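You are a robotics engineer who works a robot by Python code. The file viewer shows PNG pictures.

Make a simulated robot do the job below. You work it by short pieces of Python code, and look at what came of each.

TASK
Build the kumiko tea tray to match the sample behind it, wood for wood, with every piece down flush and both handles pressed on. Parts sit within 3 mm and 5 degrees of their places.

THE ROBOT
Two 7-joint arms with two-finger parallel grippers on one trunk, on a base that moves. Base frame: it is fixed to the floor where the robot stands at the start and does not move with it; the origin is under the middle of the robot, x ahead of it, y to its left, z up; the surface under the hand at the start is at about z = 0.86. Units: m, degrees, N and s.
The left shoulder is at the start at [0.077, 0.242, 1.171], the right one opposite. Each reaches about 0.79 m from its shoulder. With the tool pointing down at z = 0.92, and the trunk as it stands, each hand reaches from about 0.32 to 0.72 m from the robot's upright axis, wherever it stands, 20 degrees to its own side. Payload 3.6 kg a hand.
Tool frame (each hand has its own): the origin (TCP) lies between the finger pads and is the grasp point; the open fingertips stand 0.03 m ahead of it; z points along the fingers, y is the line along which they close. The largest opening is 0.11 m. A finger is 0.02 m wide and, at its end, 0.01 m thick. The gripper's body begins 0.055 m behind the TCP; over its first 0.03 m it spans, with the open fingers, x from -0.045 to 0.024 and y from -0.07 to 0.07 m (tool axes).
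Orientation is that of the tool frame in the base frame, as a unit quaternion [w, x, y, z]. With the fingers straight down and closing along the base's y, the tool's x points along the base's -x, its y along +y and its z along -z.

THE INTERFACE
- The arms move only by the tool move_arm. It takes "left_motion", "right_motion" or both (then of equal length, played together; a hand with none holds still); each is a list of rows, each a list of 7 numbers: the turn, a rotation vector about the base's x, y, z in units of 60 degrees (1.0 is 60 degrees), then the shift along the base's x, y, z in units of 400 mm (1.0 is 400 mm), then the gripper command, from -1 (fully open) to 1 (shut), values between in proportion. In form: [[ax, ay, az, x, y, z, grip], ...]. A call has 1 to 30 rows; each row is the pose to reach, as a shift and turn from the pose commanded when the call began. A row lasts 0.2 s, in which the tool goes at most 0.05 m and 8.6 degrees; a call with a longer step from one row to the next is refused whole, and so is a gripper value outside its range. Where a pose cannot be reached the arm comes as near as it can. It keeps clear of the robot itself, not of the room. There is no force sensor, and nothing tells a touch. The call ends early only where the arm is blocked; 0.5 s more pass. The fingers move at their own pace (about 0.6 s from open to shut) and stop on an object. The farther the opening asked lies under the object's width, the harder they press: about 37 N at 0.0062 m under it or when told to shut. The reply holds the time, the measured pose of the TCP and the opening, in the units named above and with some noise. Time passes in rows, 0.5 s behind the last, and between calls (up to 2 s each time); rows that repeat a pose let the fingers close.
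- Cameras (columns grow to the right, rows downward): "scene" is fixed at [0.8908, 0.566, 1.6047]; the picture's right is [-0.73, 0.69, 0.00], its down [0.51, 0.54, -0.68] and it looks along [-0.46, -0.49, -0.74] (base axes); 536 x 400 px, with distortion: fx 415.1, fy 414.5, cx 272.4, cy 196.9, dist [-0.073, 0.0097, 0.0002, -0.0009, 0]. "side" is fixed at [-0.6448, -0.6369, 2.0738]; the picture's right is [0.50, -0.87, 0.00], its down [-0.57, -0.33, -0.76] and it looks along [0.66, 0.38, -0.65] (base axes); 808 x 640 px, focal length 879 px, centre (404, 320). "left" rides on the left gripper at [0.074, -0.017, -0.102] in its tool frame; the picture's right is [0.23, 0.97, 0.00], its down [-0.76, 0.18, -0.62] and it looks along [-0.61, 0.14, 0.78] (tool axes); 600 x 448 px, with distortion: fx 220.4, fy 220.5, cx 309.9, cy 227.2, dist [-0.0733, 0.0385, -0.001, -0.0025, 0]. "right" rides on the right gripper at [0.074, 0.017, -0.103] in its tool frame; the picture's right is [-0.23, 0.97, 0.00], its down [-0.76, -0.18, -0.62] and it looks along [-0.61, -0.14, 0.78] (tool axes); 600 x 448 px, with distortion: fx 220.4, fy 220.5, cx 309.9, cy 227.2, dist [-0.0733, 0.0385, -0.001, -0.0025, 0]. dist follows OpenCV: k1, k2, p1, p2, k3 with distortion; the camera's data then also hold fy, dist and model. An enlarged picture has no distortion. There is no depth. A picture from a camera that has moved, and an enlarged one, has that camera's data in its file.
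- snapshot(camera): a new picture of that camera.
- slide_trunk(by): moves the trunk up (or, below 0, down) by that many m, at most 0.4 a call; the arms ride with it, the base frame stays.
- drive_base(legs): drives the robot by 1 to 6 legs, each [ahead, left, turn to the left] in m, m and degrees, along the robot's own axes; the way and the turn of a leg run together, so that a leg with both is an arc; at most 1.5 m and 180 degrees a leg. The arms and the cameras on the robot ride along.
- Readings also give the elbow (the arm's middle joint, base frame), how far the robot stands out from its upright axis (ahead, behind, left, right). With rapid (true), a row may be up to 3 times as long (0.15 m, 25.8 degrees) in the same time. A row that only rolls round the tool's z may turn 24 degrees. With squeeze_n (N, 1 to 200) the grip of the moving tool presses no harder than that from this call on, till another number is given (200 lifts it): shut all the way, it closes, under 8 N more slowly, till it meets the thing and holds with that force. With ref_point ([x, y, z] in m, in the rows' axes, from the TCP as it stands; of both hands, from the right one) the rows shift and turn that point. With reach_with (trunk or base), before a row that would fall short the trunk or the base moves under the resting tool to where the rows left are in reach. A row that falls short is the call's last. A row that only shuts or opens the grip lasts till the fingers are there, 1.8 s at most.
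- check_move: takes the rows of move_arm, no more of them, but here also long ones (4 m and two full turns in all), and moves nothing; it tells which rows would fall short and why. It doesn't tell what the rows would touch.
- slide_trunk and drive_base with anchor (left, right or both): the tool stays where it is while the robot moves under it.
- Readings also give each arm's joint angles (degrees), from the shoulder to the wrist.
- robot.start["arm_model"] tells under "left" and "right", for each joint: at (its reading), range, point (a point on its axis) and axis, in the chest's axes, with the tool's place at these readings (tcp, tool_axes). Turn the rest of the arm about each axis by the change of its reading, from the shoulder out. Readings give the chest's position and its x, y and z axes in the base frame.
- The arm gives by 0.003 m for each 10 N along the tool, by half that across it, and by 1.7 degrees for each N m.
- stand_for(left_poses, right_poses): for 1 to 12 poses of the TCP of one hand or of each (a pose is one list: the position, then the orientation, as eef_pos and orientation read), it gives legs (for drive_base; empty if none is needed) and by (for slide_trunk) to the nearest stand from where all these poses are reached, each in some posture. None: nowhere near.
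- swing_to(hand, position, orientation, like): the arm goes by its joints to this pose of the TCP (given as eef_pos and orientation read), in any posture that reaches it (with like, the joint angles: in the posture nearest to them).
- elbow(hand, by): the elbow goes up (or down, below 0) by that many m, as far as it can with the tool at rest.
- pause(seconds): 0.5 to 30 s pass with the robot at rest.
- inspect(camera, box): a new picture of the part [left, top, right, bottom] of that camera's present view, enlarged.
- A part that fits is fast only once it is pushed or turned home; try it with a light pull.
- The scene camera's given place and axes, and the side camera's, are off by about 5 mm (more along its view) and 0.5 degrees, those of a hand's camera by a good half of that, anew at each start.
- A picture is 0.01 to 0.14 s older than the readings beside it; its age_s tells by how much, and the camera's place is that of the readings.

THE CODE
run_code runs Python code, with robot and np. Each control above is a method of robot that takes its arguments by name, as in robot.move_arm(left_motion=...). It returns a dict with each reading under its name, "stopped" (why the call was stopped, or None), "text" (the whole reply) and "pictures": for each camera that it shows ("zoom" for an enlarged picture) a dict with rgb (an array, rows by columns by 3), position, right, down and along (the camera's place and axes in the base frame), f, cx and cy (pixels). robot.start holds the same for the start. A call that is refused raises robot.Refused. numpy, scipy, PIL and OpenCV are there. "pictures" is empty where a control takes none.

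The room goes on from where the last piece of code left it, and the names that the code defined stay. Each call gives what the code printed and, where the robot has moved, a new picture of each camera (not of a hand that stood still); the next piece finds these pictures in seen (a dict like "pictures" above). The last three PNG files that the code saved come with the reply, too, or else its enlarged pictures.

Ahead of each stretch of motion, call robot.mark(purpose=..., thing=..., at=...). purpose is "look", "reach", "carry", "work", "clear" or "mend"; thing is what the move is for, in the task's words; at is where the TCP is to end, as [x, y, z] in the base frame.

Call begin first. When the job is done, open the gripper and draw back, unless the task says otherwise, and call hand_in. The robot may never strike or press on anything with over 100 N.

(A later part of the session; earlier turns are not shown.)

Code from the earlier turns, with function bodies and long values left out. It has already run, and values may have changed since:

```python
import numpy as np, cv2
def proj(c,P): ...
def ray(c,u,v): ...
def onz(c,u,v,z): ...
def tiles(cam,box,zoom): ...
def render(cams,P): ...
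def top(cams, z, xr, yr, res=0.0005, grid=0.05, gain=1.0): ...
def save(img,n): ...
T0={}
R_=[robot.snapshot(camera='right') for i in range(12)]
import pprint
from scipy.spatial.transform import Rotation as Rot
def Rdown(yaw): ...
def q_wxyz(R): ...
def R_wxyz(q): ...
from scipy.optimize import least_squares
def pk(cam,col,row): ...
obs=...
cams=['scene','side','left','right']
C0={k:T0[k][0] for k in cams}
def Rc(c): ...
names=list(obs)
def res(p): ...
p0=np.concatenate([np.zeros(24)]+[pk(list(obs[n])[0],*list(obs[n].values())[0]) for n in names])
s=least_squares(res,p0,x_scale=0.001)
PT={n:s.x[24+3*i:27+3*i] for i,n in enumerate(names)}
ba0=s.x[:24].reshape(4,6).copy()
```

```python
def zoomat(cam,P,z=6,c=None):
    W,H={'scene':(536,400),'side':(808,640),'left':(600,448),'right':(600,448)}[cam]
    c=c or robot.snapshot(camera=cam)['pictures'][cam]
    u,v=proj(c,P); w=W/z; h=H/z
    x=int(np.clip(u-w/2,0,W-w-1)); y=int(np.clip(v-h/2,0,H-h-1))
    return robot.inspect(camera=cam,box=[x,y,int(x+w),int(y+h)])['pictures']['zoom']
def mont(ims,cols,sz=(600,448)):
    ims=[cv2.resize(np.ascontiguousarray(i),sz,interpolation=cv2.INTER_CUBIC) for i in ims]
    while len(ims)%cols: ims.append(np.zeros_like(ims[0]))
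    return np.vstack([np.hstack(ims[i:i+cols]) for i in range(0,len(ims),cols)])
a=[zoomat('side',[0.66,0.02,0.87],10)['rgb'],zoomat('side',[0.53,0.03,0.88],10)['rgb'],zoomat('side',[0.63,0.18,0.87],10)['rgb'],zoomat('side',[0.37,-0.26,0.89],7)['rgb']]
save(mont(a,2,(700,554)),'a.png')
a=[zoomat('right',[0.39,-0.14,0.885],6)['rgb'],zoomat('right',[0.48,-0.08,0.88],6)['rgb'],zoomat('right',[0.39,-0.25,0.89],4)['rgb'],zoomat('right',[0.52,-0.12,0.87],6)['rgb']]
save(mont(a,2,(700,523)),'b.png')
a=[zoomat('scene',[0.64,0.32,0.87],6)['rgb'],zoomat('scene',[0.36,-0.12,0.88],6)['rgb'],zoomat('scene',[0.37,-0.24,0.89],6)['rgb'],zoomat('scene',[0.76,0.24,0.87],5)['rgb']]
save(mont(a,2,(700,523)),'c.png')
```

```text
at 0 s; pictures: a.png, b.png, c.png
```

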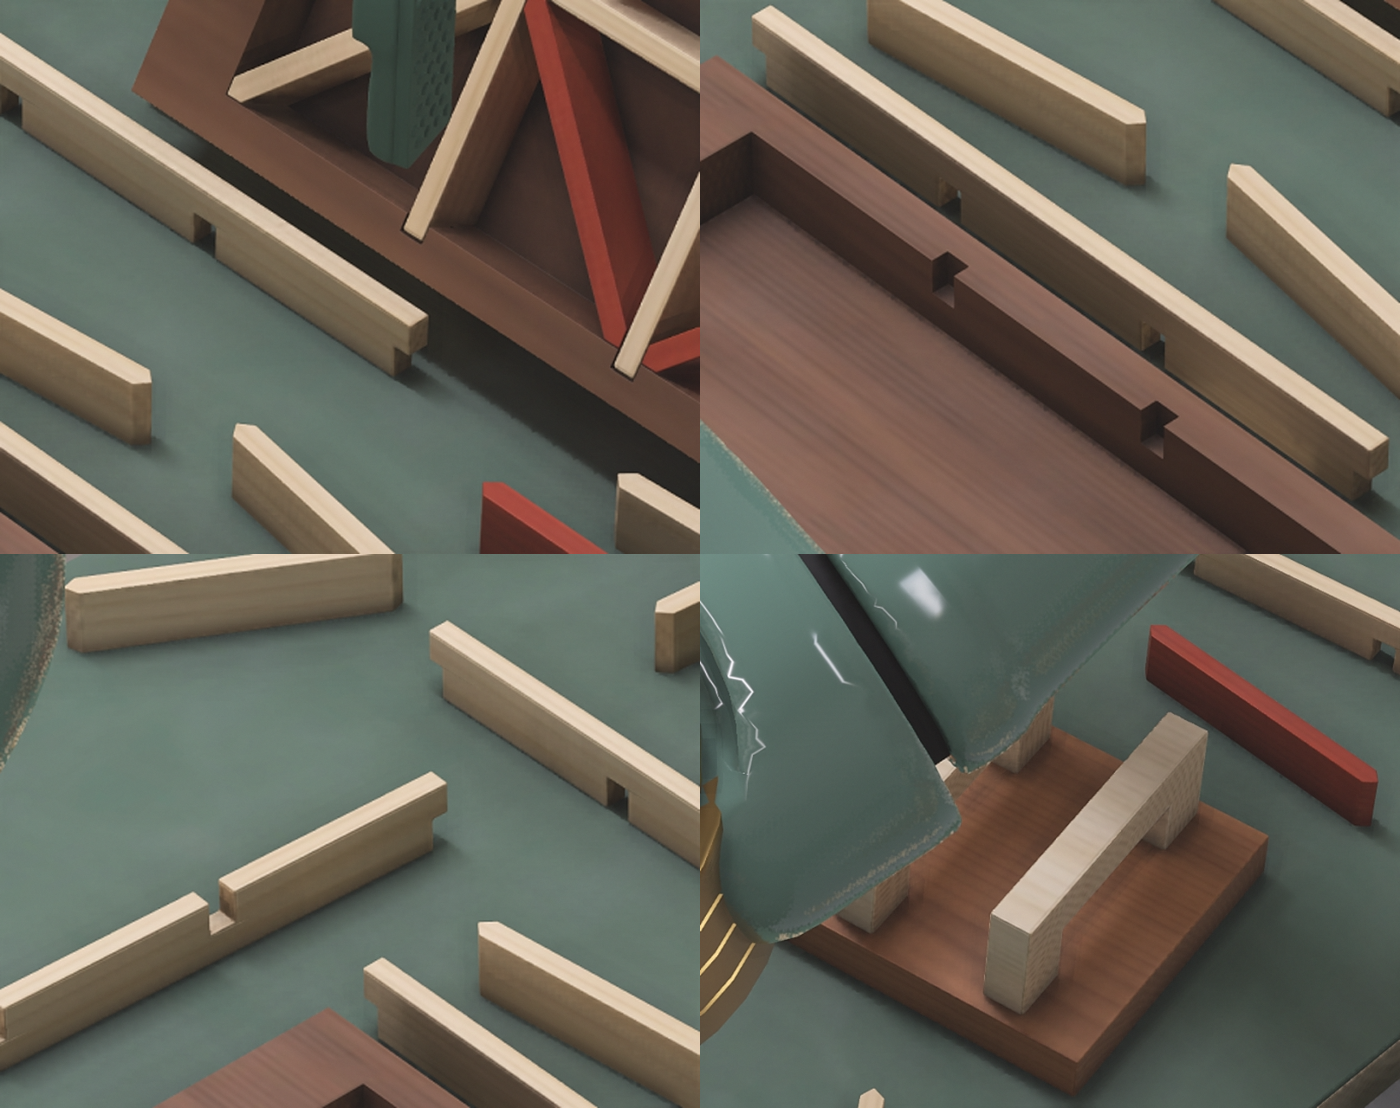

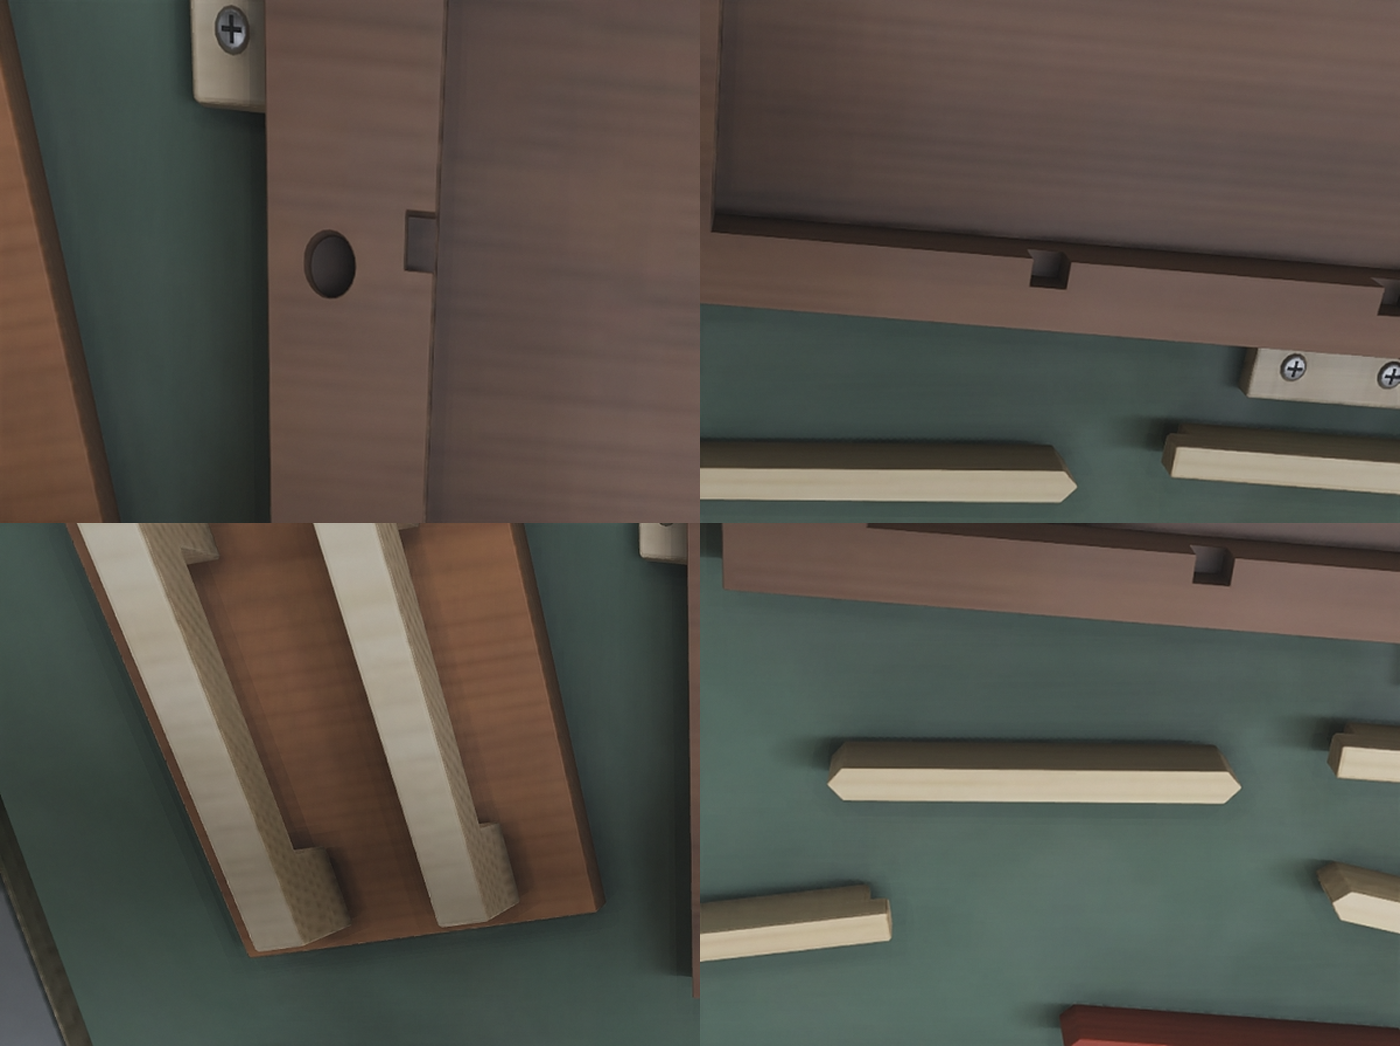

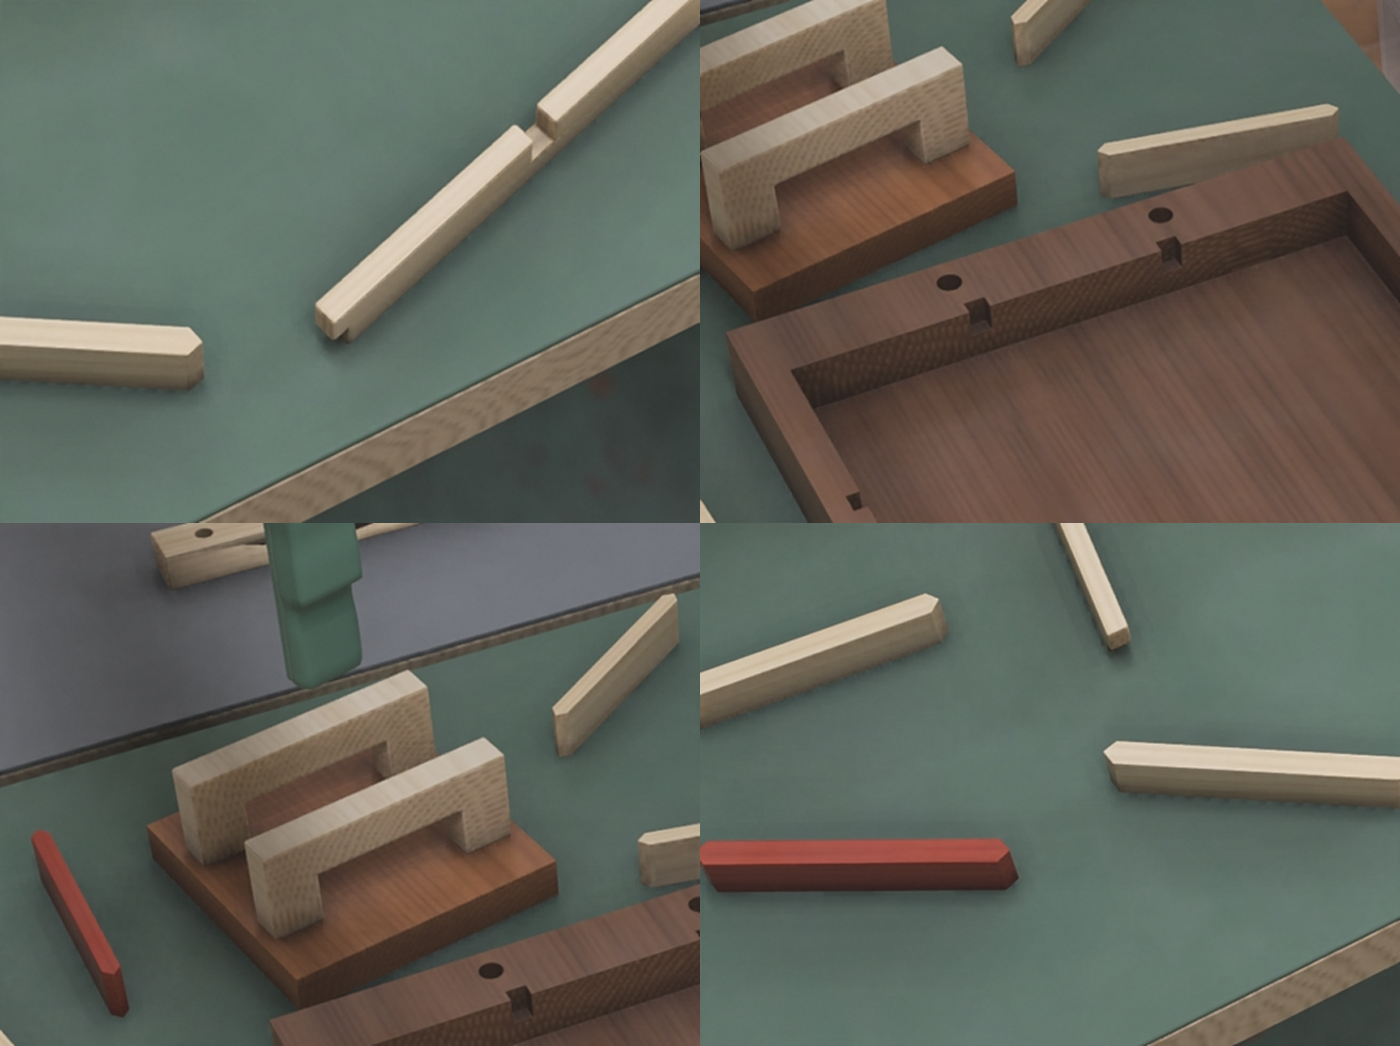

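```python
src = r'''
import numpy as np, cv2
from scipy.spatial.transform import Rotation as Rot
from scipy.ndimage import gaussian_filter1d
PAR={}; PRI={}; VIEWS={}; OBJ={}; MEAS={}
def addp(n,v,s,m=None): PAR[n]=float(v); PRI[n]=(float(v if m is None else m),float(s))
def orth(M):
    U,S,Vt=np.linalg.svd(M); return U@Vt
def camR(c): return orth(np.stack([c['right'],c['down'],c['along']],1))
def rv(v): return cv2.Rodrigues(np.asarray(v,float))[0]
def six(pre): return [pre+k for k in ('x','y','z','a','b','c')]
def add_view(name,cam,tl,tool=None,sp=0.0004,sr=0.1,stand=None):
    v=dict(name=name,cam=cam,tiles=tl,pos=np.array(tl[0]['position'],float),R=camR(tl[0]),tool=tool,stand=stand)
    v['par']=six(cam+'.')
    if cam in('left','right'):
        v['par']=v['par']+six(name+'.')
        for i,n in enumerate(six(name+'.')): addp(n,0,sp if i<3 else np.radians(sr))
        if stand: v['par']=v['par']+[stand+'.x',stand+'.y',stand+'.c']
    VIEWS[name]=v; return v
def toolcorr(v,p):
    # rigid correction (world) of the tool pose of this view
    e=[p[n] for n in six(v['name']+'.')]; Re=rv(e[3:]); tp=v['tool'][0]
    t=tp+np.array(e[:3])-Re@tp
    if v['stand']:
        s=v['stand']; Rs=rv([0,0,p[s+'.c']]); o=np.array([0.4,0,0]); ts=o-Rs@o+np.array([p[s+'.x'],p[s+'.y'],0])
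        Re=Rs@Re; t=Rs@t+ts
    return Re,t
def toolpose(v,p=PAR):
    Re,t=toolcorr(v,p); return Re@v['tool'][0]+t, Re@v['tool'][1]
def campose(v,p=PAR):
    e=[p[n] for n in six(v['cam']+'.')]
    pos=v['pos']+v['R']@np.array(e[:3]); R=v['R']@rv(e[3:])
    if v['cam'] in('left','right'):
        Re,t=toolcorr(v,p); pos=Re@pos+t; R=Re@R
    return pos,R
def vcams(v,p=PAR):
    v=VIEWS[v] if isinstance(v,str) else v
    pos,R=campose(v,p); out=[]
    for t in v['tiles']:
        c=dict(t); c.update(position=pos,right=R[:,0],down=R[:,1],along=R[:,2]); c['cx']=t['cx']-0.5; c['cy']=t['cy']-0.5; out.append(c)
    return out
def seg(a,b,n,inn,m=0.0):
    a=np.array(a,float); b=np.array(b,float); L=np.linalg.norm(b-a); t=(b-a)/L
    s=m+(np.arange(n)+0.5)/n*(L-2*m)
    return np.hstack([a+s[:,None]*t,np.tile(t,(n,1)),np.tile(np.array(inn,float),(n,1))])
def place(E,R,t):
    return np.hstack([E[:,:3]@R.T+t,E[:,3:6]@R.T,E[:,6:9]@R.T])
def shape(kind,p):
    E=[]
    if kind=='diag':
        L=p['Ld']/2; h=p['td']/2
        for s in(1,-1):
            E.append(seg([-L+h,s*h,0],[L-h,s*h,0],12,[0,-s,0],0.002))
            for e in(1,-1): E.append(seg([e*(L-h),s*h,0],[e*L,0,0],2,[-e*.707,-s*.707,0],0.001))
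    elif kind in('long','cross'):
        L=p['Ll' if kind=='long' else 'Lc']/2; h=p['t']/2; g=p['pitch']
        cuts=[(-L,-g-0.004),(-g+0.004,-0.004),(0.004,g-0.004),(g+0.004,L)] if kind=='long' else [(-L,L)]
        for s in(1,-1):
            for a,b in cuts: E.append(seg([a,s*h,0],[b,s*h,0],8 if kind=='long' else 28,[0,-s,0],0.002))
            E.append(seg([s*L,-h,0],[s*L,h,0],3,[-s,0,0],0.0012))
            if kind=='long':
                for c in(-g,0,g): E.append(seg([c+s*p['nwl']/2,-h,0],[c+s*p['nwl']/2,h,0],2,[s,0,0],0.0012))
    elif kind=='handle':
        L=p['Lh']/2; h=p['th']/2
        for s in(1,-1):
            E.append(seg([-L,s*h,0],[L,s*h,0],14,[0,-s,0],0.002)); E.append(seg([s*L,-h,0],[s*L,h,0],4,[-s,0,0],0.0015))
    elif kind in('tray','frame'):
        a,b,A,B,g,w,d=p['ia'],p['ib'],p['oa'],p['ob'],p['pitch'],p['nw']/2,p['nd']
        for s in(1,-1):
            E.append(seg([s*A,-B,0],[s*A,B,0],30,[-s,0,0],0.003)); E.append(seg([-A,s*B,0],[A,s*B,0],22,[0,-s,0],0.003))
            ys=[-b,-g,0,g,b]
            for i in range(4): E.append(seg([s*a,ys[i],0],[s*a,ys[i+1],0],8,[s,0,0],0.008))
            xs=[-a,-g/2,g/2,a]
            for i in range(3): E.append(seg([xs[i],s*b,0],[xs[i+1],s*b,0],8,[0,s,0],0.008))
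            if kind=='tray':
                for c in(-g,0,g):
                    E.append(seg([s*(a+d),c-w,0],[s*(a+d),c+w,0],2,[s,0,0],0.001))
                    for e in(1,-1): E.append(seg([s*a,c+e*w,0],[s*(a+d),c+e*w,0],2,[0,e,0],0.001))
                for c in(-g/2,g/2):
                    E.append(seg([c-w,s*(b+d),0],[c+w,s*(b+d),0],2,[0,s,0],0.001))
                    for e in(1,-1): E.append(seg([c+e*w,s*b,0],[c+e*w,s*(b+d),0],2,[e,0,0],0.001))
                for e in(1,-1):
                    an=np.arange(10)*np.pi/5; cs,sn,z=np.cos(an),np.sin(an),0*an
                    E.append(np.stack([e*p['hx']+p['hr']*cs,s*p['hy']+p['hr']*sn,z,-sn,cs,z,cs,sn,z],1))
    return np.vstack(E)
SHP={'diag':['Ld','td'],'long':['Ll','t','pitch','nwl'],'cross':['Lc','t','pitch'],'handle':['Lh','th'],'tray':['ia','ib','oa','ob','pitch','nw','nd','hx','hy','hr'],'frame':['ia','ib','oa','ob','pitch','nw','nd']}
def add_obj(name,kind,col,x,y,ang,zpar,sx=0.02,sa=10):
    addp(name+'.x',x,sx); addp(name+'.y',y,sx); addp(name+'.c',np.radians(ang),np.radians(sa))
    def pose(p,v=None):
        return rv([0,0,p[name+'.c']]),np.array([p[name+'.x'],p[name+'.y'],p[zpar]])
    OBJ[name]=dict(kind=kind,col=col,pose=pose,par=[name+'.x',name+'.y',name+'.c',zpar]+SHP[kind])
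def edges(o,p,v):
    R,t=o['pose'](p,v); return place(shape(o['kind'],p),R,t)
def colok(c,col):
    r,g,b=c
    if col=='pale': return r>=g*0.99 and r>b*1.08 and r>85 and r<1.35*g
    if col=='red': return r>1.6*g and r>60
    if col=='brown': return r>1.08*g and r<1.8*g and r>45 and r<185
    return True
def measure(vn,on,rng=0.002,minG=8,keep=None):
    v=VIEWS[vn]; o=OBJ[on]; E=edges(o,PAR,v); pos,R=campose(v)
    Q=(E[:,:3]-pos)@R; idx=[];ms=[];ns=[];sg=[]
    Q1=(E[:,:3]+1e-3*E[:,3:6]-pos)@R; Q2=(E[:,:3]+1e-3*E[:,6:9]-pos)@R
    for i in range(len(E)):
        if Q[i,2]<0.03 or (keep is not None and not keep(E[i,:3])): continue
        m=Q[i,:2]/Q[i,2]; t=Q1[i,:2]/Q1[i,2]-m; w=Q2[i,:2]/Q2[i,2]-m
        tl=np.linalg.norm(t); t=t/tl; n=np.array([-t[1],t[0]])
        if n@w<0: n=-n
        sc=n@w/1e-3   # normalised units per m inward
        if sc*Q[i,2]<0.25: continue
        best=None;bm=0
        for c in v['tiles']:
            H,W=c['rgb'].shape[:2]; u=m*c['f']+[c['cx']-.5,c['cy']-.5]
            mg=min(u[0],W-1-u[0],u[1],H-1-u[1])
            need=max(rng*sc*c['f'],2)+6
            if mg>need and min(mg,40)+c['f']*0.1>bm: bm=min(mg,40)+c['f']*0.1; best=(c,u)
        if best is None: continue
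        c,u=best; f=c['f']; rp=max(rng*sc*f,2.0); ext=rp+5
        s=np.arange(-ext,ext+.01,0.5); tt=np.linspace(-1,1,5)*min(0.8*tl*f,6)
        X=u[0]+s[:,None]*n[0]+tt[None]*t[0]; Y=u[1]+s[:,None]*n[1]+tt[None]*t[1]
        pr=cv2.remap(c['rgb'],X.astype(np.float32),Y.astype(np.float32),cv2.INTER_LINEAR,borderMode=cv2.BORDER_REPLICATE).astype(float).mean(1)
        G=gaussian_filter1d(pr,2.0,axis=0,order=1,mode='nearest')*2
        if o['col']=='pale': g=G.mean(1)
        elif o['col']=='red': g=G[:,0]
        else: g=np.linalg.norm(G,axis=1)/1.2
        sco=g*np.exp(-0.5*(s/(rp*0.9))**2); sco[np.abs(s)>rp]=-1
        pk=np.zeros(len(s),bool); pk[1:-1]=(g[1:-1]>=g[:-2])&(g[1:-1]>=g[2:]); sco[~pk]=-1
        k=int(np.argmax(sco))
        if sco[k]<=0 or g[k]*3<minG: continue
        kin=min(len(s)-1,k+8)
        if not colok(pr[kin],o['col']): continue
        den=g[k-1]-2*g[k]+g[k+1]; off=s[k]+(0.25*(g[k-1]-g[k+1])/den if den<0 else 0)
        idx.append(i); ms.append(m+n*off/f); ns.append(n); sg.append(np.hypot(0.0003/Q[i,2],0.7/f))
    if len(idx)>=3: MEAS[(vn,on)]=dict(idx=np.array(idx),m=np.array(ms),n=np.array(ns),sg=np.array(sg))
    else: MEAS.pop((vn,on),None)
    return len(idx)
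def gres(key,p,E=None,cp=None):
    v=VIEWS[key[0]]; M=MEAS[key]
    if E is None: E=edges(OBJ[key[1]],p,v)
    pos,R=cp or campose(v,p); Q=(E[M['idx'],:3]-pos)@R
    return ((Q[:,:2]/Q[:,2:]-M['m'])*M['n']).sum(1)/M['sg']
COV={}
def solve(it=4,keys=None,free=None,cs=1.0):
    keys=list(MEAS) if keys is None else [k for k in keys if k in MEAS]
    names=sorted({n for k in keys for n in VIEWS[k[0]]['par']+OBJ[k[1]]['par'] if free is None or free(n)}); ix={n:i for i,n in enumerate(names)}
    for _ in range(it):
        H=np.diag([1/PRI[n][1]**2 for n in names]); b=np.array([(PAR[n]-PRI[n][0])/PRI[n][1]**2 for n in names])
        for k in keys:
            v=VIEWS[k[0]]; o=OBJ[k[1]]; E=edges(o,PAR,v); cp=campose(v); r=gres(k,PAR,E,cp)
            pn=[n for n in dict.fromkeys(v['par']+o['par']) if n in ix]
            if not pn: continue
            J=np.zeros((len(r),len(pn)))
            for j,n in enumerate(pn):
                x=PAR[n]; PAR[n]=x+1e-6
                J[:,j]=(gres(k,PAR,None if (n in o['par'] or o.get('held')) else E,None if n in v['par'] else cp)-r)/1e-6; PAR[n]=x
            w=1/(1+(r/cs)**2)*MEAS[k].get('w',1.0); ii=[ix[n] for n in pn]
            H[np.ix_(ii,ii)]+=J.T@(J*w[:,None]); b[ii]+=J.T@(w*r)
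        d=-np.linalg.solve(H,b)
        for n,x in zip(names,d): PAR[n]+=x
    C=np.linalg.inv(H)
    for n in names: COV[n]=np.sqrt(C[ix[n],ix[n]])
def report(keys=None):
    for k in (keys or MEAS):
        if k in MEAS:
            r=gres(k,PAR); print(k,len(r),'med|r| %.2f'%np.median(np.abs(r)),'in %.2f'%np.mean(np.abs(r)<1.5))
def show(ns):
    out=[]
    for n in ns:
        k=57.296 if n[-2:] in('.a','.b','.c') else 1000
        out.append('%s=%.2f(%.2f)'%(n,PAR[n]*k,COV.get(n,0)*k))
    print('  '.join(out))
'''
open('kit.py','w').write(src); exec(src)
for j,c in enumerate(cams):
    s_=1 if j<2 else 0.55
    for i,n in enumerate(six(c+'.')): addp(n,ba0[j,i],([0.004,0.004,0.008][i] if i<3 else np.radians(0.4))*s_,0)
for n,v,s_ in [('Ld',0.091,.003),('td',0.007,.001),('t',0.007,.001),('Ll',0.290,.003),('Lc',0.218,.003),('pitch',0.072,.001),('nwl',0.008,.001),('Lh',0.1,.01),('th',0.014,.003),('ia',0.1045,.002),('ib',0.1405,.002),('oa',0.117,.003),('ob',0.168,.003),('nw',0.008,.001),('nd',0.0055,.001),('hx',0.04,.001),('hy',0.158,.002),('hr',0.0043,.001),('zs',0.8763,.01),('zr',0.8853,.01),('zh',0.905,.02)]: addp(n,v,s_)
S=robot.start
def toolof(r,h): return (np.array(r[h+'_eef_pos'],float),R_wxyz(r[h+'_orientation']).as_matrix())
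add_view('S0','scene',T0['scene']); add_view('D0','side',T0['side'])
add_view('L0','left',T0['left'],toolof(S,'left')); add_view('R0','right',T0['right'],toolof(S,'right'))
c=(PT['oFR']+PT['oNL'])/2
add_obj('tray','tray','brown',c[0],c[1],-17.1,'zr')
def fromends(name,kind,col,a,b,zp='zs'):
    d=a-b; an=np.degrees(np.arctan2(d[1],d[0])); an=(an+90)%180-90
    add_obj(name,kind,col,*((a+b)/2)[:2],an,zp)
fromends('L1','long','pale',PT['L1f'],PT['L1n']); fromends('L2','long','pale',PT['L2f'],PT['L2n'])
for n in 'ABC': fromends('C'+n,'cross','pale',PT['C'+n+'l'],PT['C'+n+'r'])
save(top(vcams('S0'),0.8763,(0.15,0.9),(-0.42,0.42),0.0006),'a.png')
save(top(vcams('R0'),0.8763,(0.3,0.8),(-0.42,0.42),0.0006),'b.png')
```

```text
at 0 s; pictures: a.png, b.png
```

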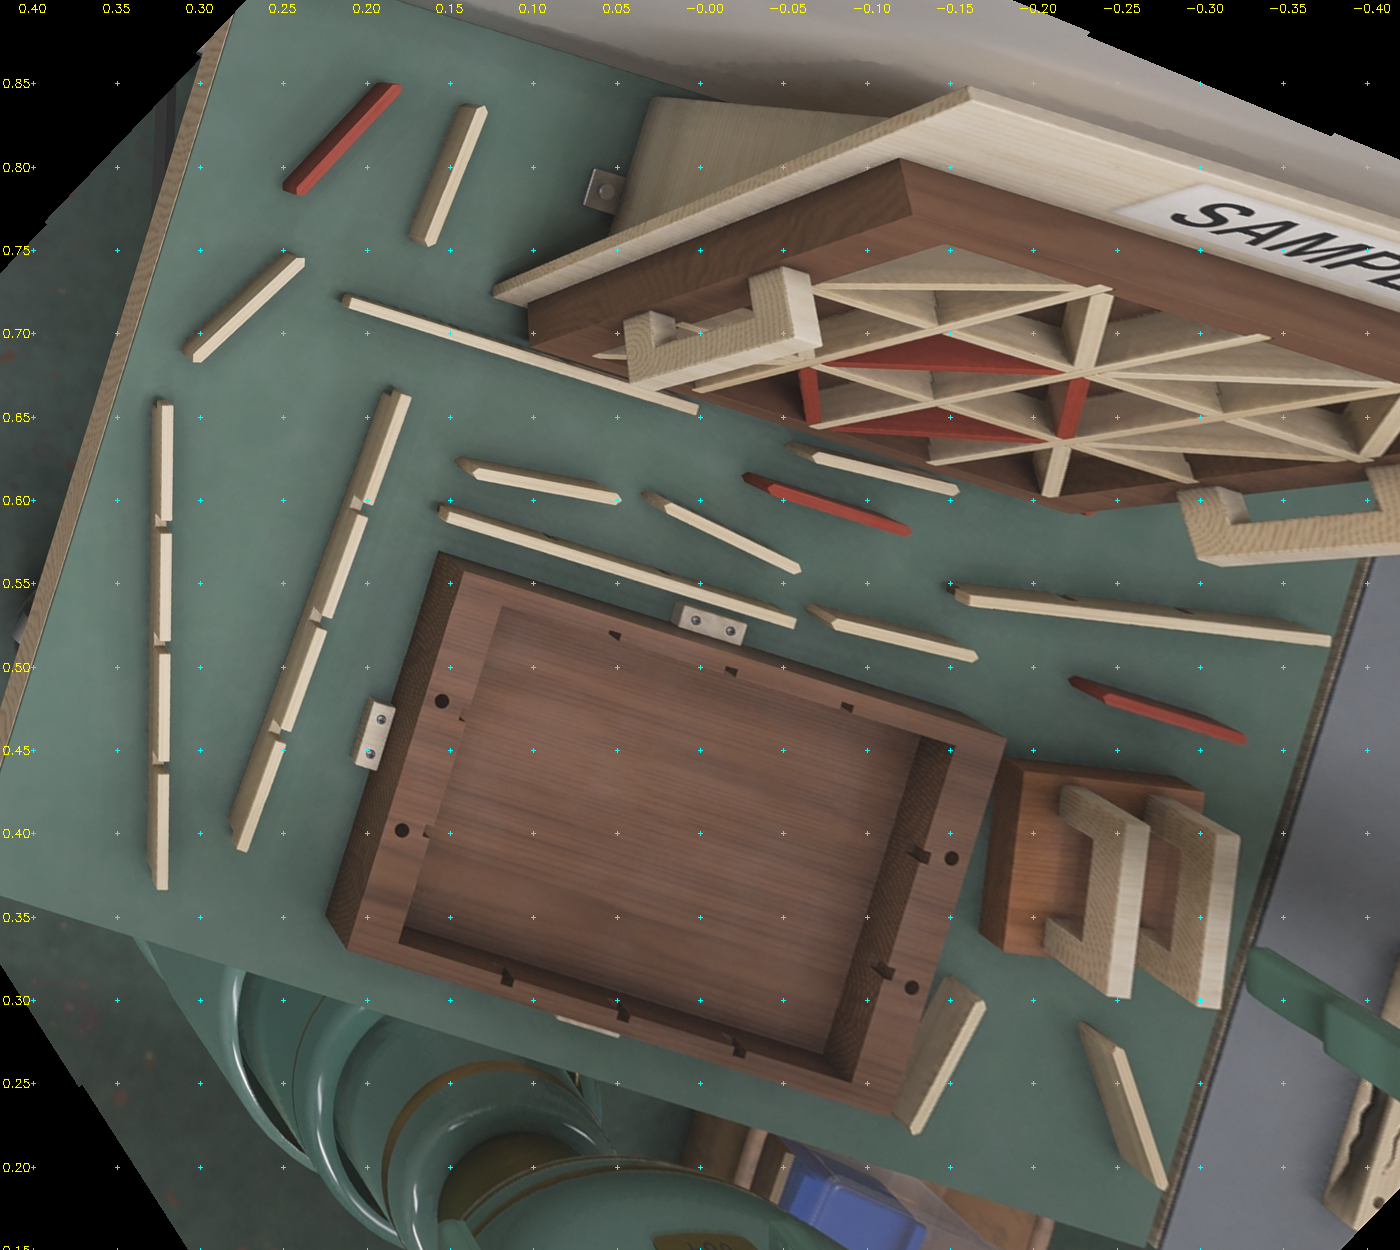

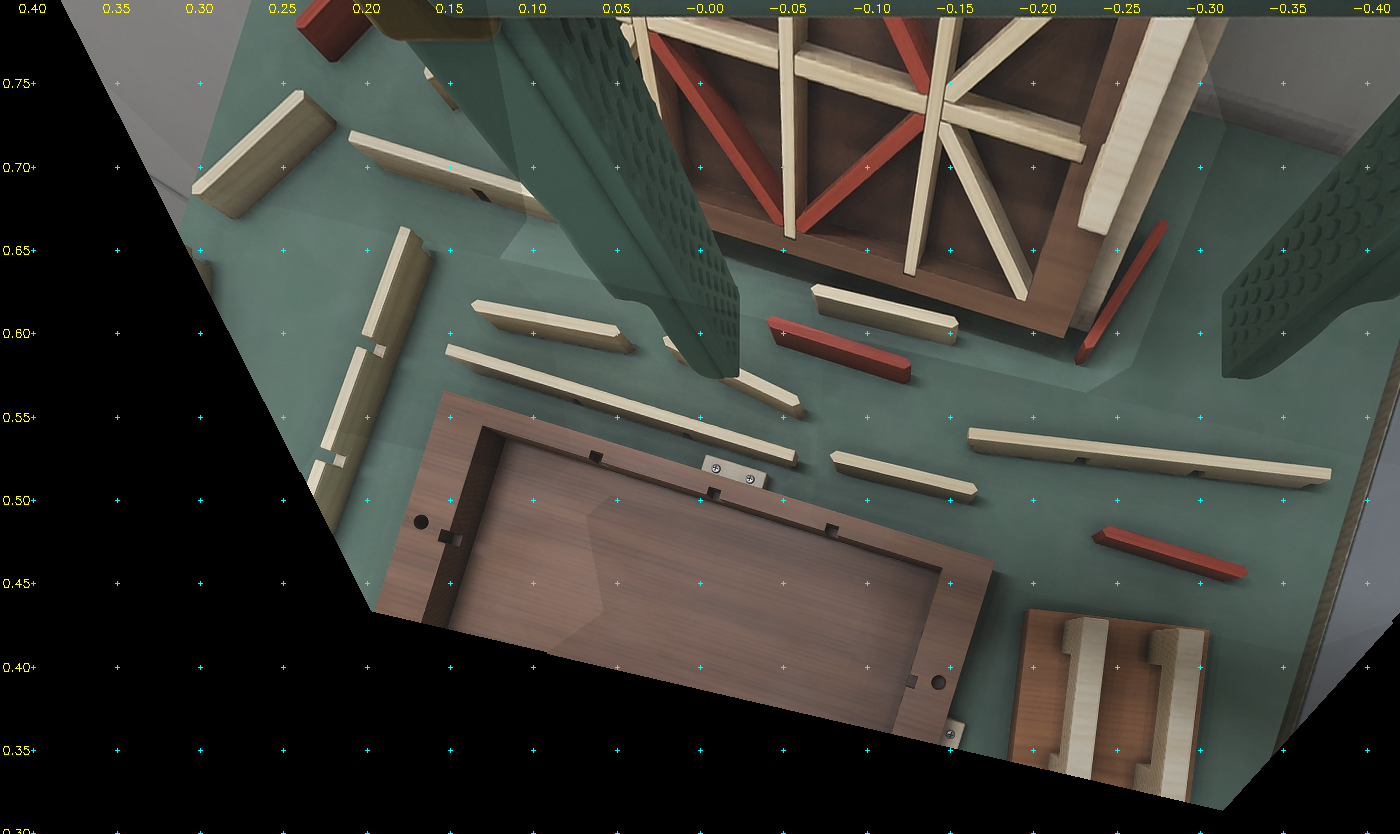

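```python
def pa(c,r,x0=0.9): return np.array([x0-r*0.0006,0.42-c*0.0006,0.8763])
D={'R1':('red',pa(297,193),pa(402,85)),'P1':('pale',pa(430,246),pa(484,106)),'P2':('pale',pa(194,361),pa(304,259)),
'P3':('pale',pa(472,472),pa(621,499)),'P4':('pale',pa(664,505),pa(801,571)),'R2':('red',pa(767,320,.8),pa(911,365,.8)),
'P5':('pale',pa(811,289,.8),pa(959,324,.8)),'P6':('pale',pa(830,456,.8),pa(977,490,.8)),'R3':('red',pa(1103,531,.8),pa(1247,573,.8)),
'R4':('red',pa(1080,349,.8),pa(1165,220,.8)),'P7':('pale',pa(914,1134),pa(982,1001)),'P8':('pale',pa(1116,1046),pa(1164,1190))}
for n,(col,a,b) in D.items(): fromends(n,'diag',col,a,b)
def tri(lst):
    A=np.zeros((3,3));b=np.zeros(3)
    for vn,P in lst:
        pos,_=campose(VIEWS[vn]); d=P-pos; d/=np.linalg.norm(d); M=np.eye(3)-np.outer(d,d); A+=M; b+=M@pos
    return np.linalg.solve(A,b)
h1f=tri([('S0',pa(1138,823)),('R0',pa(1095,618,.8))]); h2f=tri([('S0',pa(1229,834)),('R0',pa(1190,630,.8))]); print(h1f,h2f)
zh=(h1f[2]+h2f[2])/2; addp('zh',zh,0.01)
def lift(vn,P,z):
    pos,_=campose(VIEWS[vn]); return pos+(P-pos)*(z-pos[2])/(P[2]-pos[2])
fromends('H1','handle','pale',lift('S0',pa(1138,823),zh),lift('S0',pa(1119,997),zh),'zh')
fromends('H2','handle','pale',lift('S0',pa(1229,834),zh),lift('S0',pa(1209,1008),zh),'zh')
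print(np.linalg.norm(lift('S0',pa(1138,823),zh)-lift('S0',pa(1119,997),zh)))
def fit(vs,os_=None,rngs=(0.002,0.0012),keys=None,free=None):
    for rg in rngs:
        for vn in vs:
            for on in (os_ or OBJ): measure(vn,on,rg)
        solve(3,keys=keys,free=free)
fit(['S0','D0','L0','R0'],rngs=(0.002,0.0015,0.001))
report()
show(six('scene.'));show(six('side.'));show(six('left.'));show(six('right.'))
show(['Ld','td','t','Ll','Lc','pitch','nwl','Lh','th','ia','ib','oa','ob','nw','nd','hx','hy','hr','zs','zr','zh'])
for n in OBJ: show([n+'.x',n+'.y',n+'.c'])
def overlay(vn,z,xr,yr,res_,objs=None):
    img=top(vcams(vn),z,xr,yr,res_); v=VIEWS[vn]
    for on in (objs or OBJ):
        E=edges(OBJ[on],PAR,v)
        for P in E[:,:3]:
            Q=lift(vn,P,z); cv2.circle(img,(int(round((yr[1]-Q[1])/res_*4)),int(round((xr[1]-Q[0])/res_*4))),4,(0,0,255),-1,cv2.LINE_AA,2)
    return img
save(overlay('S0',0.8763,(0.15,0.9),(-0.42,0.42),0.0006),'a.png')
```

```text
[ 0.42746569 -0.22609838  0.9085024 ] [ 0.42110873 -0.27791235  0.90853555]
0.10038593842983248
('S0', 'tray') 309 med|r| 0.11 in 0.99
('S0', 'L1') 82 med|r| 0.07 in 0.99
('S0', 'L2') 82 med|r| 0.11 in 1.00
('S0', 'CA') 62 med|r| 0.06 in 1.00
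('S0', 'CB') 62 med|r| 0.17 in 0.97
('S0', 'CC') 62 med|r| 0.20 in 1.00
('S0', 'R1') 32 med|r| 0.18 in 1.00
('S0', 'P1') 32 med|r| 0.09 in 1.00
('S0', 'P2') 32 med|r| 0.14 in 1.00
('S0', 'P3') 32 med|r| 0.12 in 1.00
('S0', 'P4') 32 med|r| 0.08 in 1.00
('S0', 'R2') 32 med|r| 0.10 in 1.00
('S0', 'P5') 32 med|r| 0.08 in 1.00
('S0', 'P6') 32 med|r| 0.13 in 1.00
('S0', 'R3') 32 med|r| 0.10 in 1.00
('S0', 'P7') 32 med|r| 0.11 in 1.00
('S0', 'P8') 32 med|r| 0.20 in 1.00
('S0', 'H1') 35 med|r| 0.12 in 1.00
('S0', 'H2') 36 med|r| 0.12 in 0.97
('D0', 'tray') 118 med|r| 0.12 in 0.92
('D0', 'L1') 4 med|r| 0.43 in 0.75
('D0', 'L2') 49 med|r| 0.08 in 1.00
('D0', 'CA') 62 med|r| 0.16 in 1.00
('D0', 'CB') 62 med|r| 0.09 in 1.00
('D0', 'CC') 37 med|r| 0.27 in 1.00
('D0', 'R1') 30 med|r| 0.07 in 1.00
('D0', 'P1') 19 med|r| 0.13 in 0.89
('D0', 'P2') 32 med|r| 0.15 in 1.00
('D0', 'P3') 32 med|r| 0.07 in 1.00
('D0', 'P4') 32 med|r| 0.06 in 1.00
('D0', 'R2') 30 med|r| 0.16 in 1.00
('D0', 'P5') 22 med|r| 0.17 in 1.00
('D0', 'P6') 12 med|r| 0.14 in 1.00
('D0', 'R3') 32 med|r| 0.17 in 1.00
('D0', 'R4') 5 med|r| 0.21 in 1.00
('D0', 'P7') 3 med|r| 1.18 in 0.67
('D0', 'P8') 32 med|r| 0.08 in 1.00
('D0', 'H2') 36 med|r| 0.17 in 1.00
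('L0', 'tray') 180 med|r| 0.14 in 1.00
('L0', 'L1') 82 med|r| 0.17 in 1.00
('L0', 'L2') 82 med|r| 0.17 in 1.00
('L0', 'CA') 54 med|r| 0.12 in 1.00
('L0', 'CB') 35 med|r| 0.15 in 1.00
('L0', 'CC') 25 med|r| 0.17 in 1.00
('L0', 'R1') 6 med|r| 0.13 in 1.00
('L0', 'P1') 16 med|r| 0.26 in 1.00
('L0', 'P2') 32 med|r| 0.26 in 1.00
('L0', 'P3') 16 med|r| 0.12 in 1.00
('L0', 'P4') 32 med|r| 0.13 in 1.00
('L0', 'R2') 32 med|r| 0.15 in 1.00
('L0', 'P5') 32 med|r| 0.32 in 1.00
('L0', 'P6') 32 med|r| 0.07 in 1.00
('R0', 'tray') 160 med|r| 0.14 in 1.00
('R0', 'L2') 46 med|r| 0.18 in 1.00
('R0', 'CA') 62 med|r| 0.20 in 1.00
('R0', 'CB') 32 med|r| 0.10 in 1.00
('R0', 'CC') 62 med|r| 0.16 in 1.00
('R0', 'R1') 13 med|r| 0.07 in 1.00
('R0', 'P1') 4 med|r| 0.10 in 1.00
('R0', 'P2') 31 med|r| 0.13 in 1.00
('R0', 'P3') 32 med|r| 0.12 in 1.00
('R0', 'P4') 19 med|r| 0.14 in 1.00
('R0', 'R2') 32 med|r| 0.21 in 1.00
('R0', 'P5') 32 med|r| 0.06 in 1.00
('R0', 'P6') 32 med|r| 0.21 in 1.00
('R0', 'R3') 32 med|r| 0.31 in 1.00
('R0', 'R4') 32 med|r| 0.12 in 1.00
('R0', 'H1') 28 med|r| 0.12 in 1.00
('R0', 'H2') 30 med|r| 0.18 in 1.00
('L0', 'R4') 13 med|r| 0.15 in 1.00
scene.x=-1.98(2.08)  scene.y=-0.88(2.14)  scene.z=0.13(2.71)  scene.a=0.20(0.02)  scene.b=-0.03(0.08)  scene.c=0.39(0.08)
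side.x=0.05(2.66)  side.y=1.55(1.71)  side.z=-2.30(4.87)  side.a=0.25(0.03)  side.b=-0.06(0.08)  side.c=-0.01(0.07)
left.x=-1.01(1.48)  left.y=0.64(1.45)  left.z=-3.32(2.14)  left.a=0.01(0.10)  left.b=0.12(0.11)  left.c=-0.06(0.12)
right.x=1.47(1.49)  right.y=-1.09(1.41)  right.z=2.49(2.13)  right.a=-0.07(0.10)  right.b=0.02(0.11)  right.c=-0.00(0.11)
Ld=91.44(0.29)  td=6.99(0.04)  t=6.70(0.04)  Ll=289.93(0.88)  Lc=217.95(0.66)  pitch=72.08(0.22)  nwl=7.77(0.12)  Lh=99.77(0.37)  th=13.60(0.10)  ia=104.68(0.32)  ib=140.78(0.42)  oa=117.58(0.35)  ob=168.63(0.50)  nw=7.53(0.10)  nd=4.95(0.08)  hx=39.99(0.14)  hy=158.19(0.48)  hr=4.30(0.05)  zs=877.99(2.20)  zr=886.09(2.19)  zh=909.97(2.16)
tray.x=399.67(1.66)  tray.y=21.04(1.36)  tray.c=-17.17(0.11)
L1.x=512.19(1.78)  L1.y=321.61(1.61)  L1.c=-0.62(0.11)
L2.x=526.70(1.75)  L2.y=226.32(1.49)  L2.c=-19.90(0.11)
CA.x=558.26(1.73)  CA.y=48.30(1.41)  CA.c=72.85(0.11)
CB.x=686.24(1.89)  CB.y=106.82(1.51)  CB.c=72.83(0.12)
CC.x=527.81(1.80)  CC.y=-268.68(1.69)  CC.c=83.51(0.11)
R1.x=815.98(2.13)  R1.y=211.88(1.68)  R1.c=-43.20(0.19)
P1.x=794.27(2.07)  P1.y=147.56(1.61)  P1.c=-21.74(0.20)
P2.x=714.15(1.98)  P2.y=271.64(1.65)  P2.c=-47.03(0.17)
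P3.x=608.60(1.79)  P3.y=92.99(1.45)  P3.c=79.39(0.16)
P4.x=577.39(1.75)  P4.y=-18.25(1.44)  P4.c=64.26(0.15)
R2.x=594.12(1.78)  R2.y=-82.42(1.49)  R2.c=72.49(0.16)
P5.x=616.06(1.81)  P5.y=-109.98(1.52)  P5.c=76.42(0.16)
P6.x=516.23(1.72)  P6.y=-121.52(1.48)  P6.c=76.48(0.15)
R3.x=469.03(1.77)  R3.y=-283.85(1.70)  R3.c=73.04(0.16)
R4.x=629.11(1.89)  R4.y=-254.40(1.72)  R4.c=-31.79(0.20)
P7.x=260.18(1.77)  P7.y=-147.87(1.51)  P7.c=-27.71(0.36)
P8.x=229.66(1.81)  P8.y=-263.14(1.66)  P8.c=18.49(0.19)
H1.x=377.53(1.73)  H1.y=-219.92(1.58)  H1.c=-6.52(0.20)
H2.x=371.53(1.75)  H2.y=-271.67(1.66)  H2.c=-6.53(0.16)
at 0 s; pictures: a.png
```

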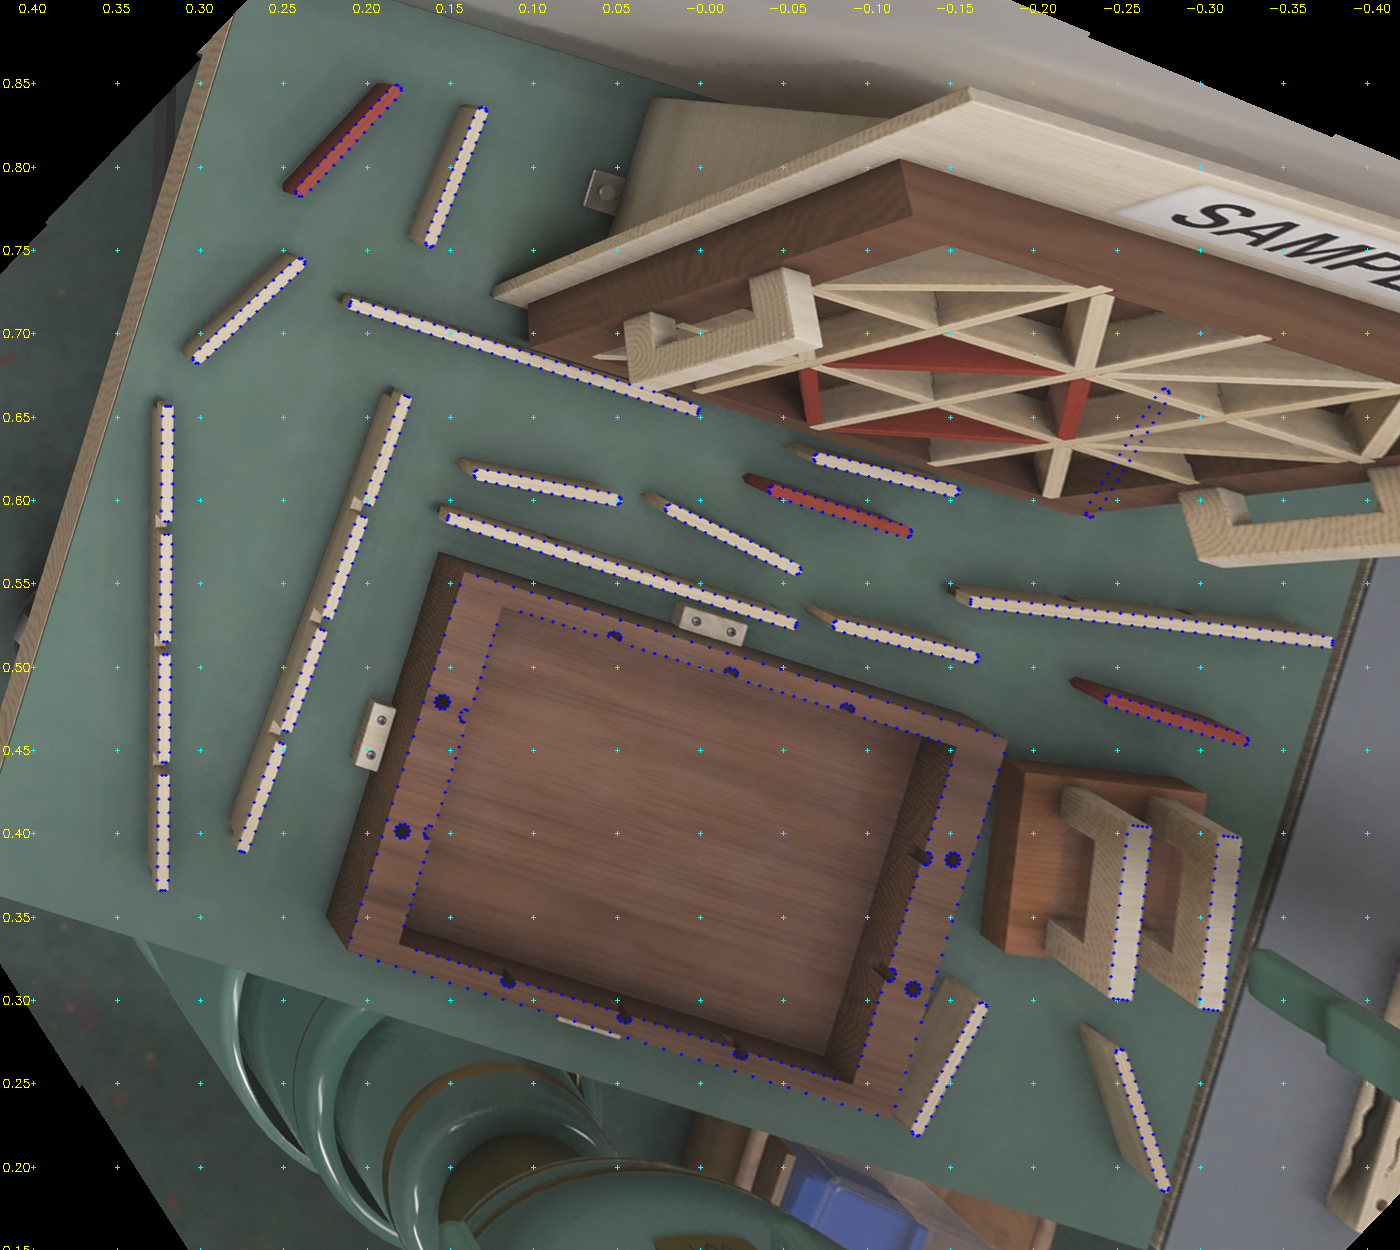

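```python
# sample points: bottom-right outer top corner, bottom-left corner, etc.
def pb(cam,c,r): return pk(cam,c,r)
def raw(vn,cam,c,r):
    # re-express an old (uncorrected) rectified pick under corrected camera
    v=VIEWS[vn]; m=v['R'].T@(pk(cam,c,r)-v['pos']); pos,R=campose(v); return pos+R@m
sBR=tri([('R0',raw('R0','right',1031,357)),('L0',raw('L0','left',1037,358)),('S0',raw('S0','scene',1026,366))])
sBL=tri([('S0',raw('S0','scene',563,222)),('D0',raw('D0','side',564,289))])
sX=tri([('S0',raw('S0','scene',1021,303)),('L0',raw('L0','left',1026,175)),('R0',raw('R0','right',918,155))])
print(sBR,sBL,sX,np.linalg.norm(sBR-sBL))
v_=(sBL-sBR)/np.linalg.norm(sBL-sBR); u_=(sX-sBR)-v_*((sX-sBR)@v_); print(np.linalg.norm(u_),(sX-sBR)@v_); u_/=np.linalg.norm(u_); print(u_,np.degrees(np.arcsin(u_[2])))
cS=(sBR+sBL)/2+u_*0.1175
for n,v,s_ in [('smp.x',cS[0],.01),('smp.y',cS[1],.01),('smp.z',cS[2],.01),('smp.c',np.radians(-17.2),.05),('smp.b',-np.arcsin(u_[2]),.1)]: addp(n,v,s_)
def spose(p,v=None): return rv([0,0,p['smp.c']])@rv([0,p['smp.b'],0]),np.array([p['smp.x'],p['smp.y'],p['smp.z']])
OBJ['smp']=dict(kind='frame',col='brown',pose=spose,par=['smp.x','smp.y','smp.z','smp.c','smp.b']+SHP['frame'])
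fit(['S0','D0','L0','R0'],['smp'],rngs=(0.004,0.003,0.002,0.001),free=lambda n:n.startswith('smp'),keys=[(v,'smp') for v in VIEWS])
report([(v,'smp') for v in VIEWS]); show(OBJ['smp']['par'][:5])
def plane(vn,o,ex,ey,w,h,res_):
    a=np.arange(-w/2,w/2,res_); b=np.arange(h/2,-h/2,-res_)
    B,A=np.meshgrid(b,a,indexing='ij'); return render(vcams(vn),o+A[...,None]*ex+B[...,None]*ey)
Rs,ts=spose(PAR)
ims=[plane(v,ts,-Rs[:,1],Rs[:,0],0.40,0.32,0.0006) for v in ['S0','D0','L0','R0']]
save(np.vstack([np.hstack(ims[:2]),np.hstack(ims[2:])]),'a.png')
def sideprof(vn,on,L,res_=0.0001,off=0.0035,xo=0):
    R,t=OBJ[on]['pose'](PAR); pos,_=campose(VIEWS[vn]); s=np.sign((pos-t)@R[:,1])
    im=plane(vn,t+s*off*R[:,1]+xo*R[:,0]-np.array([0,0,0.012]),R[:,0],np.array([0,0,1.]),L,0.04,res_)
    for k in range(0,40,4): cv2.line(im,(0,int((0.008+k/1000)/res_)),(12,int((0.008+k/1000)/res_)),(0,255,255))
    return im
save(np.vstack([sideprof('D0','P2',0.12),sideprof('D0','CB',0.12,xo=-0.06),sideprof('S0','P7',0.12)]),'b.png')
```

```text
[ 0.5943838  -0.21668243  0.8827893 ] [0.69590212 0.10590928 0.88235061] [ 0.66254578 -0.13662751  0.95231533] 0.3381886631260566
0.08081648570424294 0.09673370523503519
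[ 0.48411178 -0.15117601  0.86184778] 59.52468887648746
('S0', 'smp') 178 med|r| 0.21 in 0.96
('D0', 'smp') 88 med|r| 0.29 in 1.00
('L0', 'smp') 97 med|r| 0.28 in 0.94
('R0', 'smp') 61 med|r| 0.23 in 0.95
smp.x=699.84(0.03)  smp.y=-71.77(0.06)  smp.z=984.69(0.05)  smp.c=-17.18(0.02)  smp.b=-60.06(0.02)
at 0 s; pictures: a.png, b.png
```

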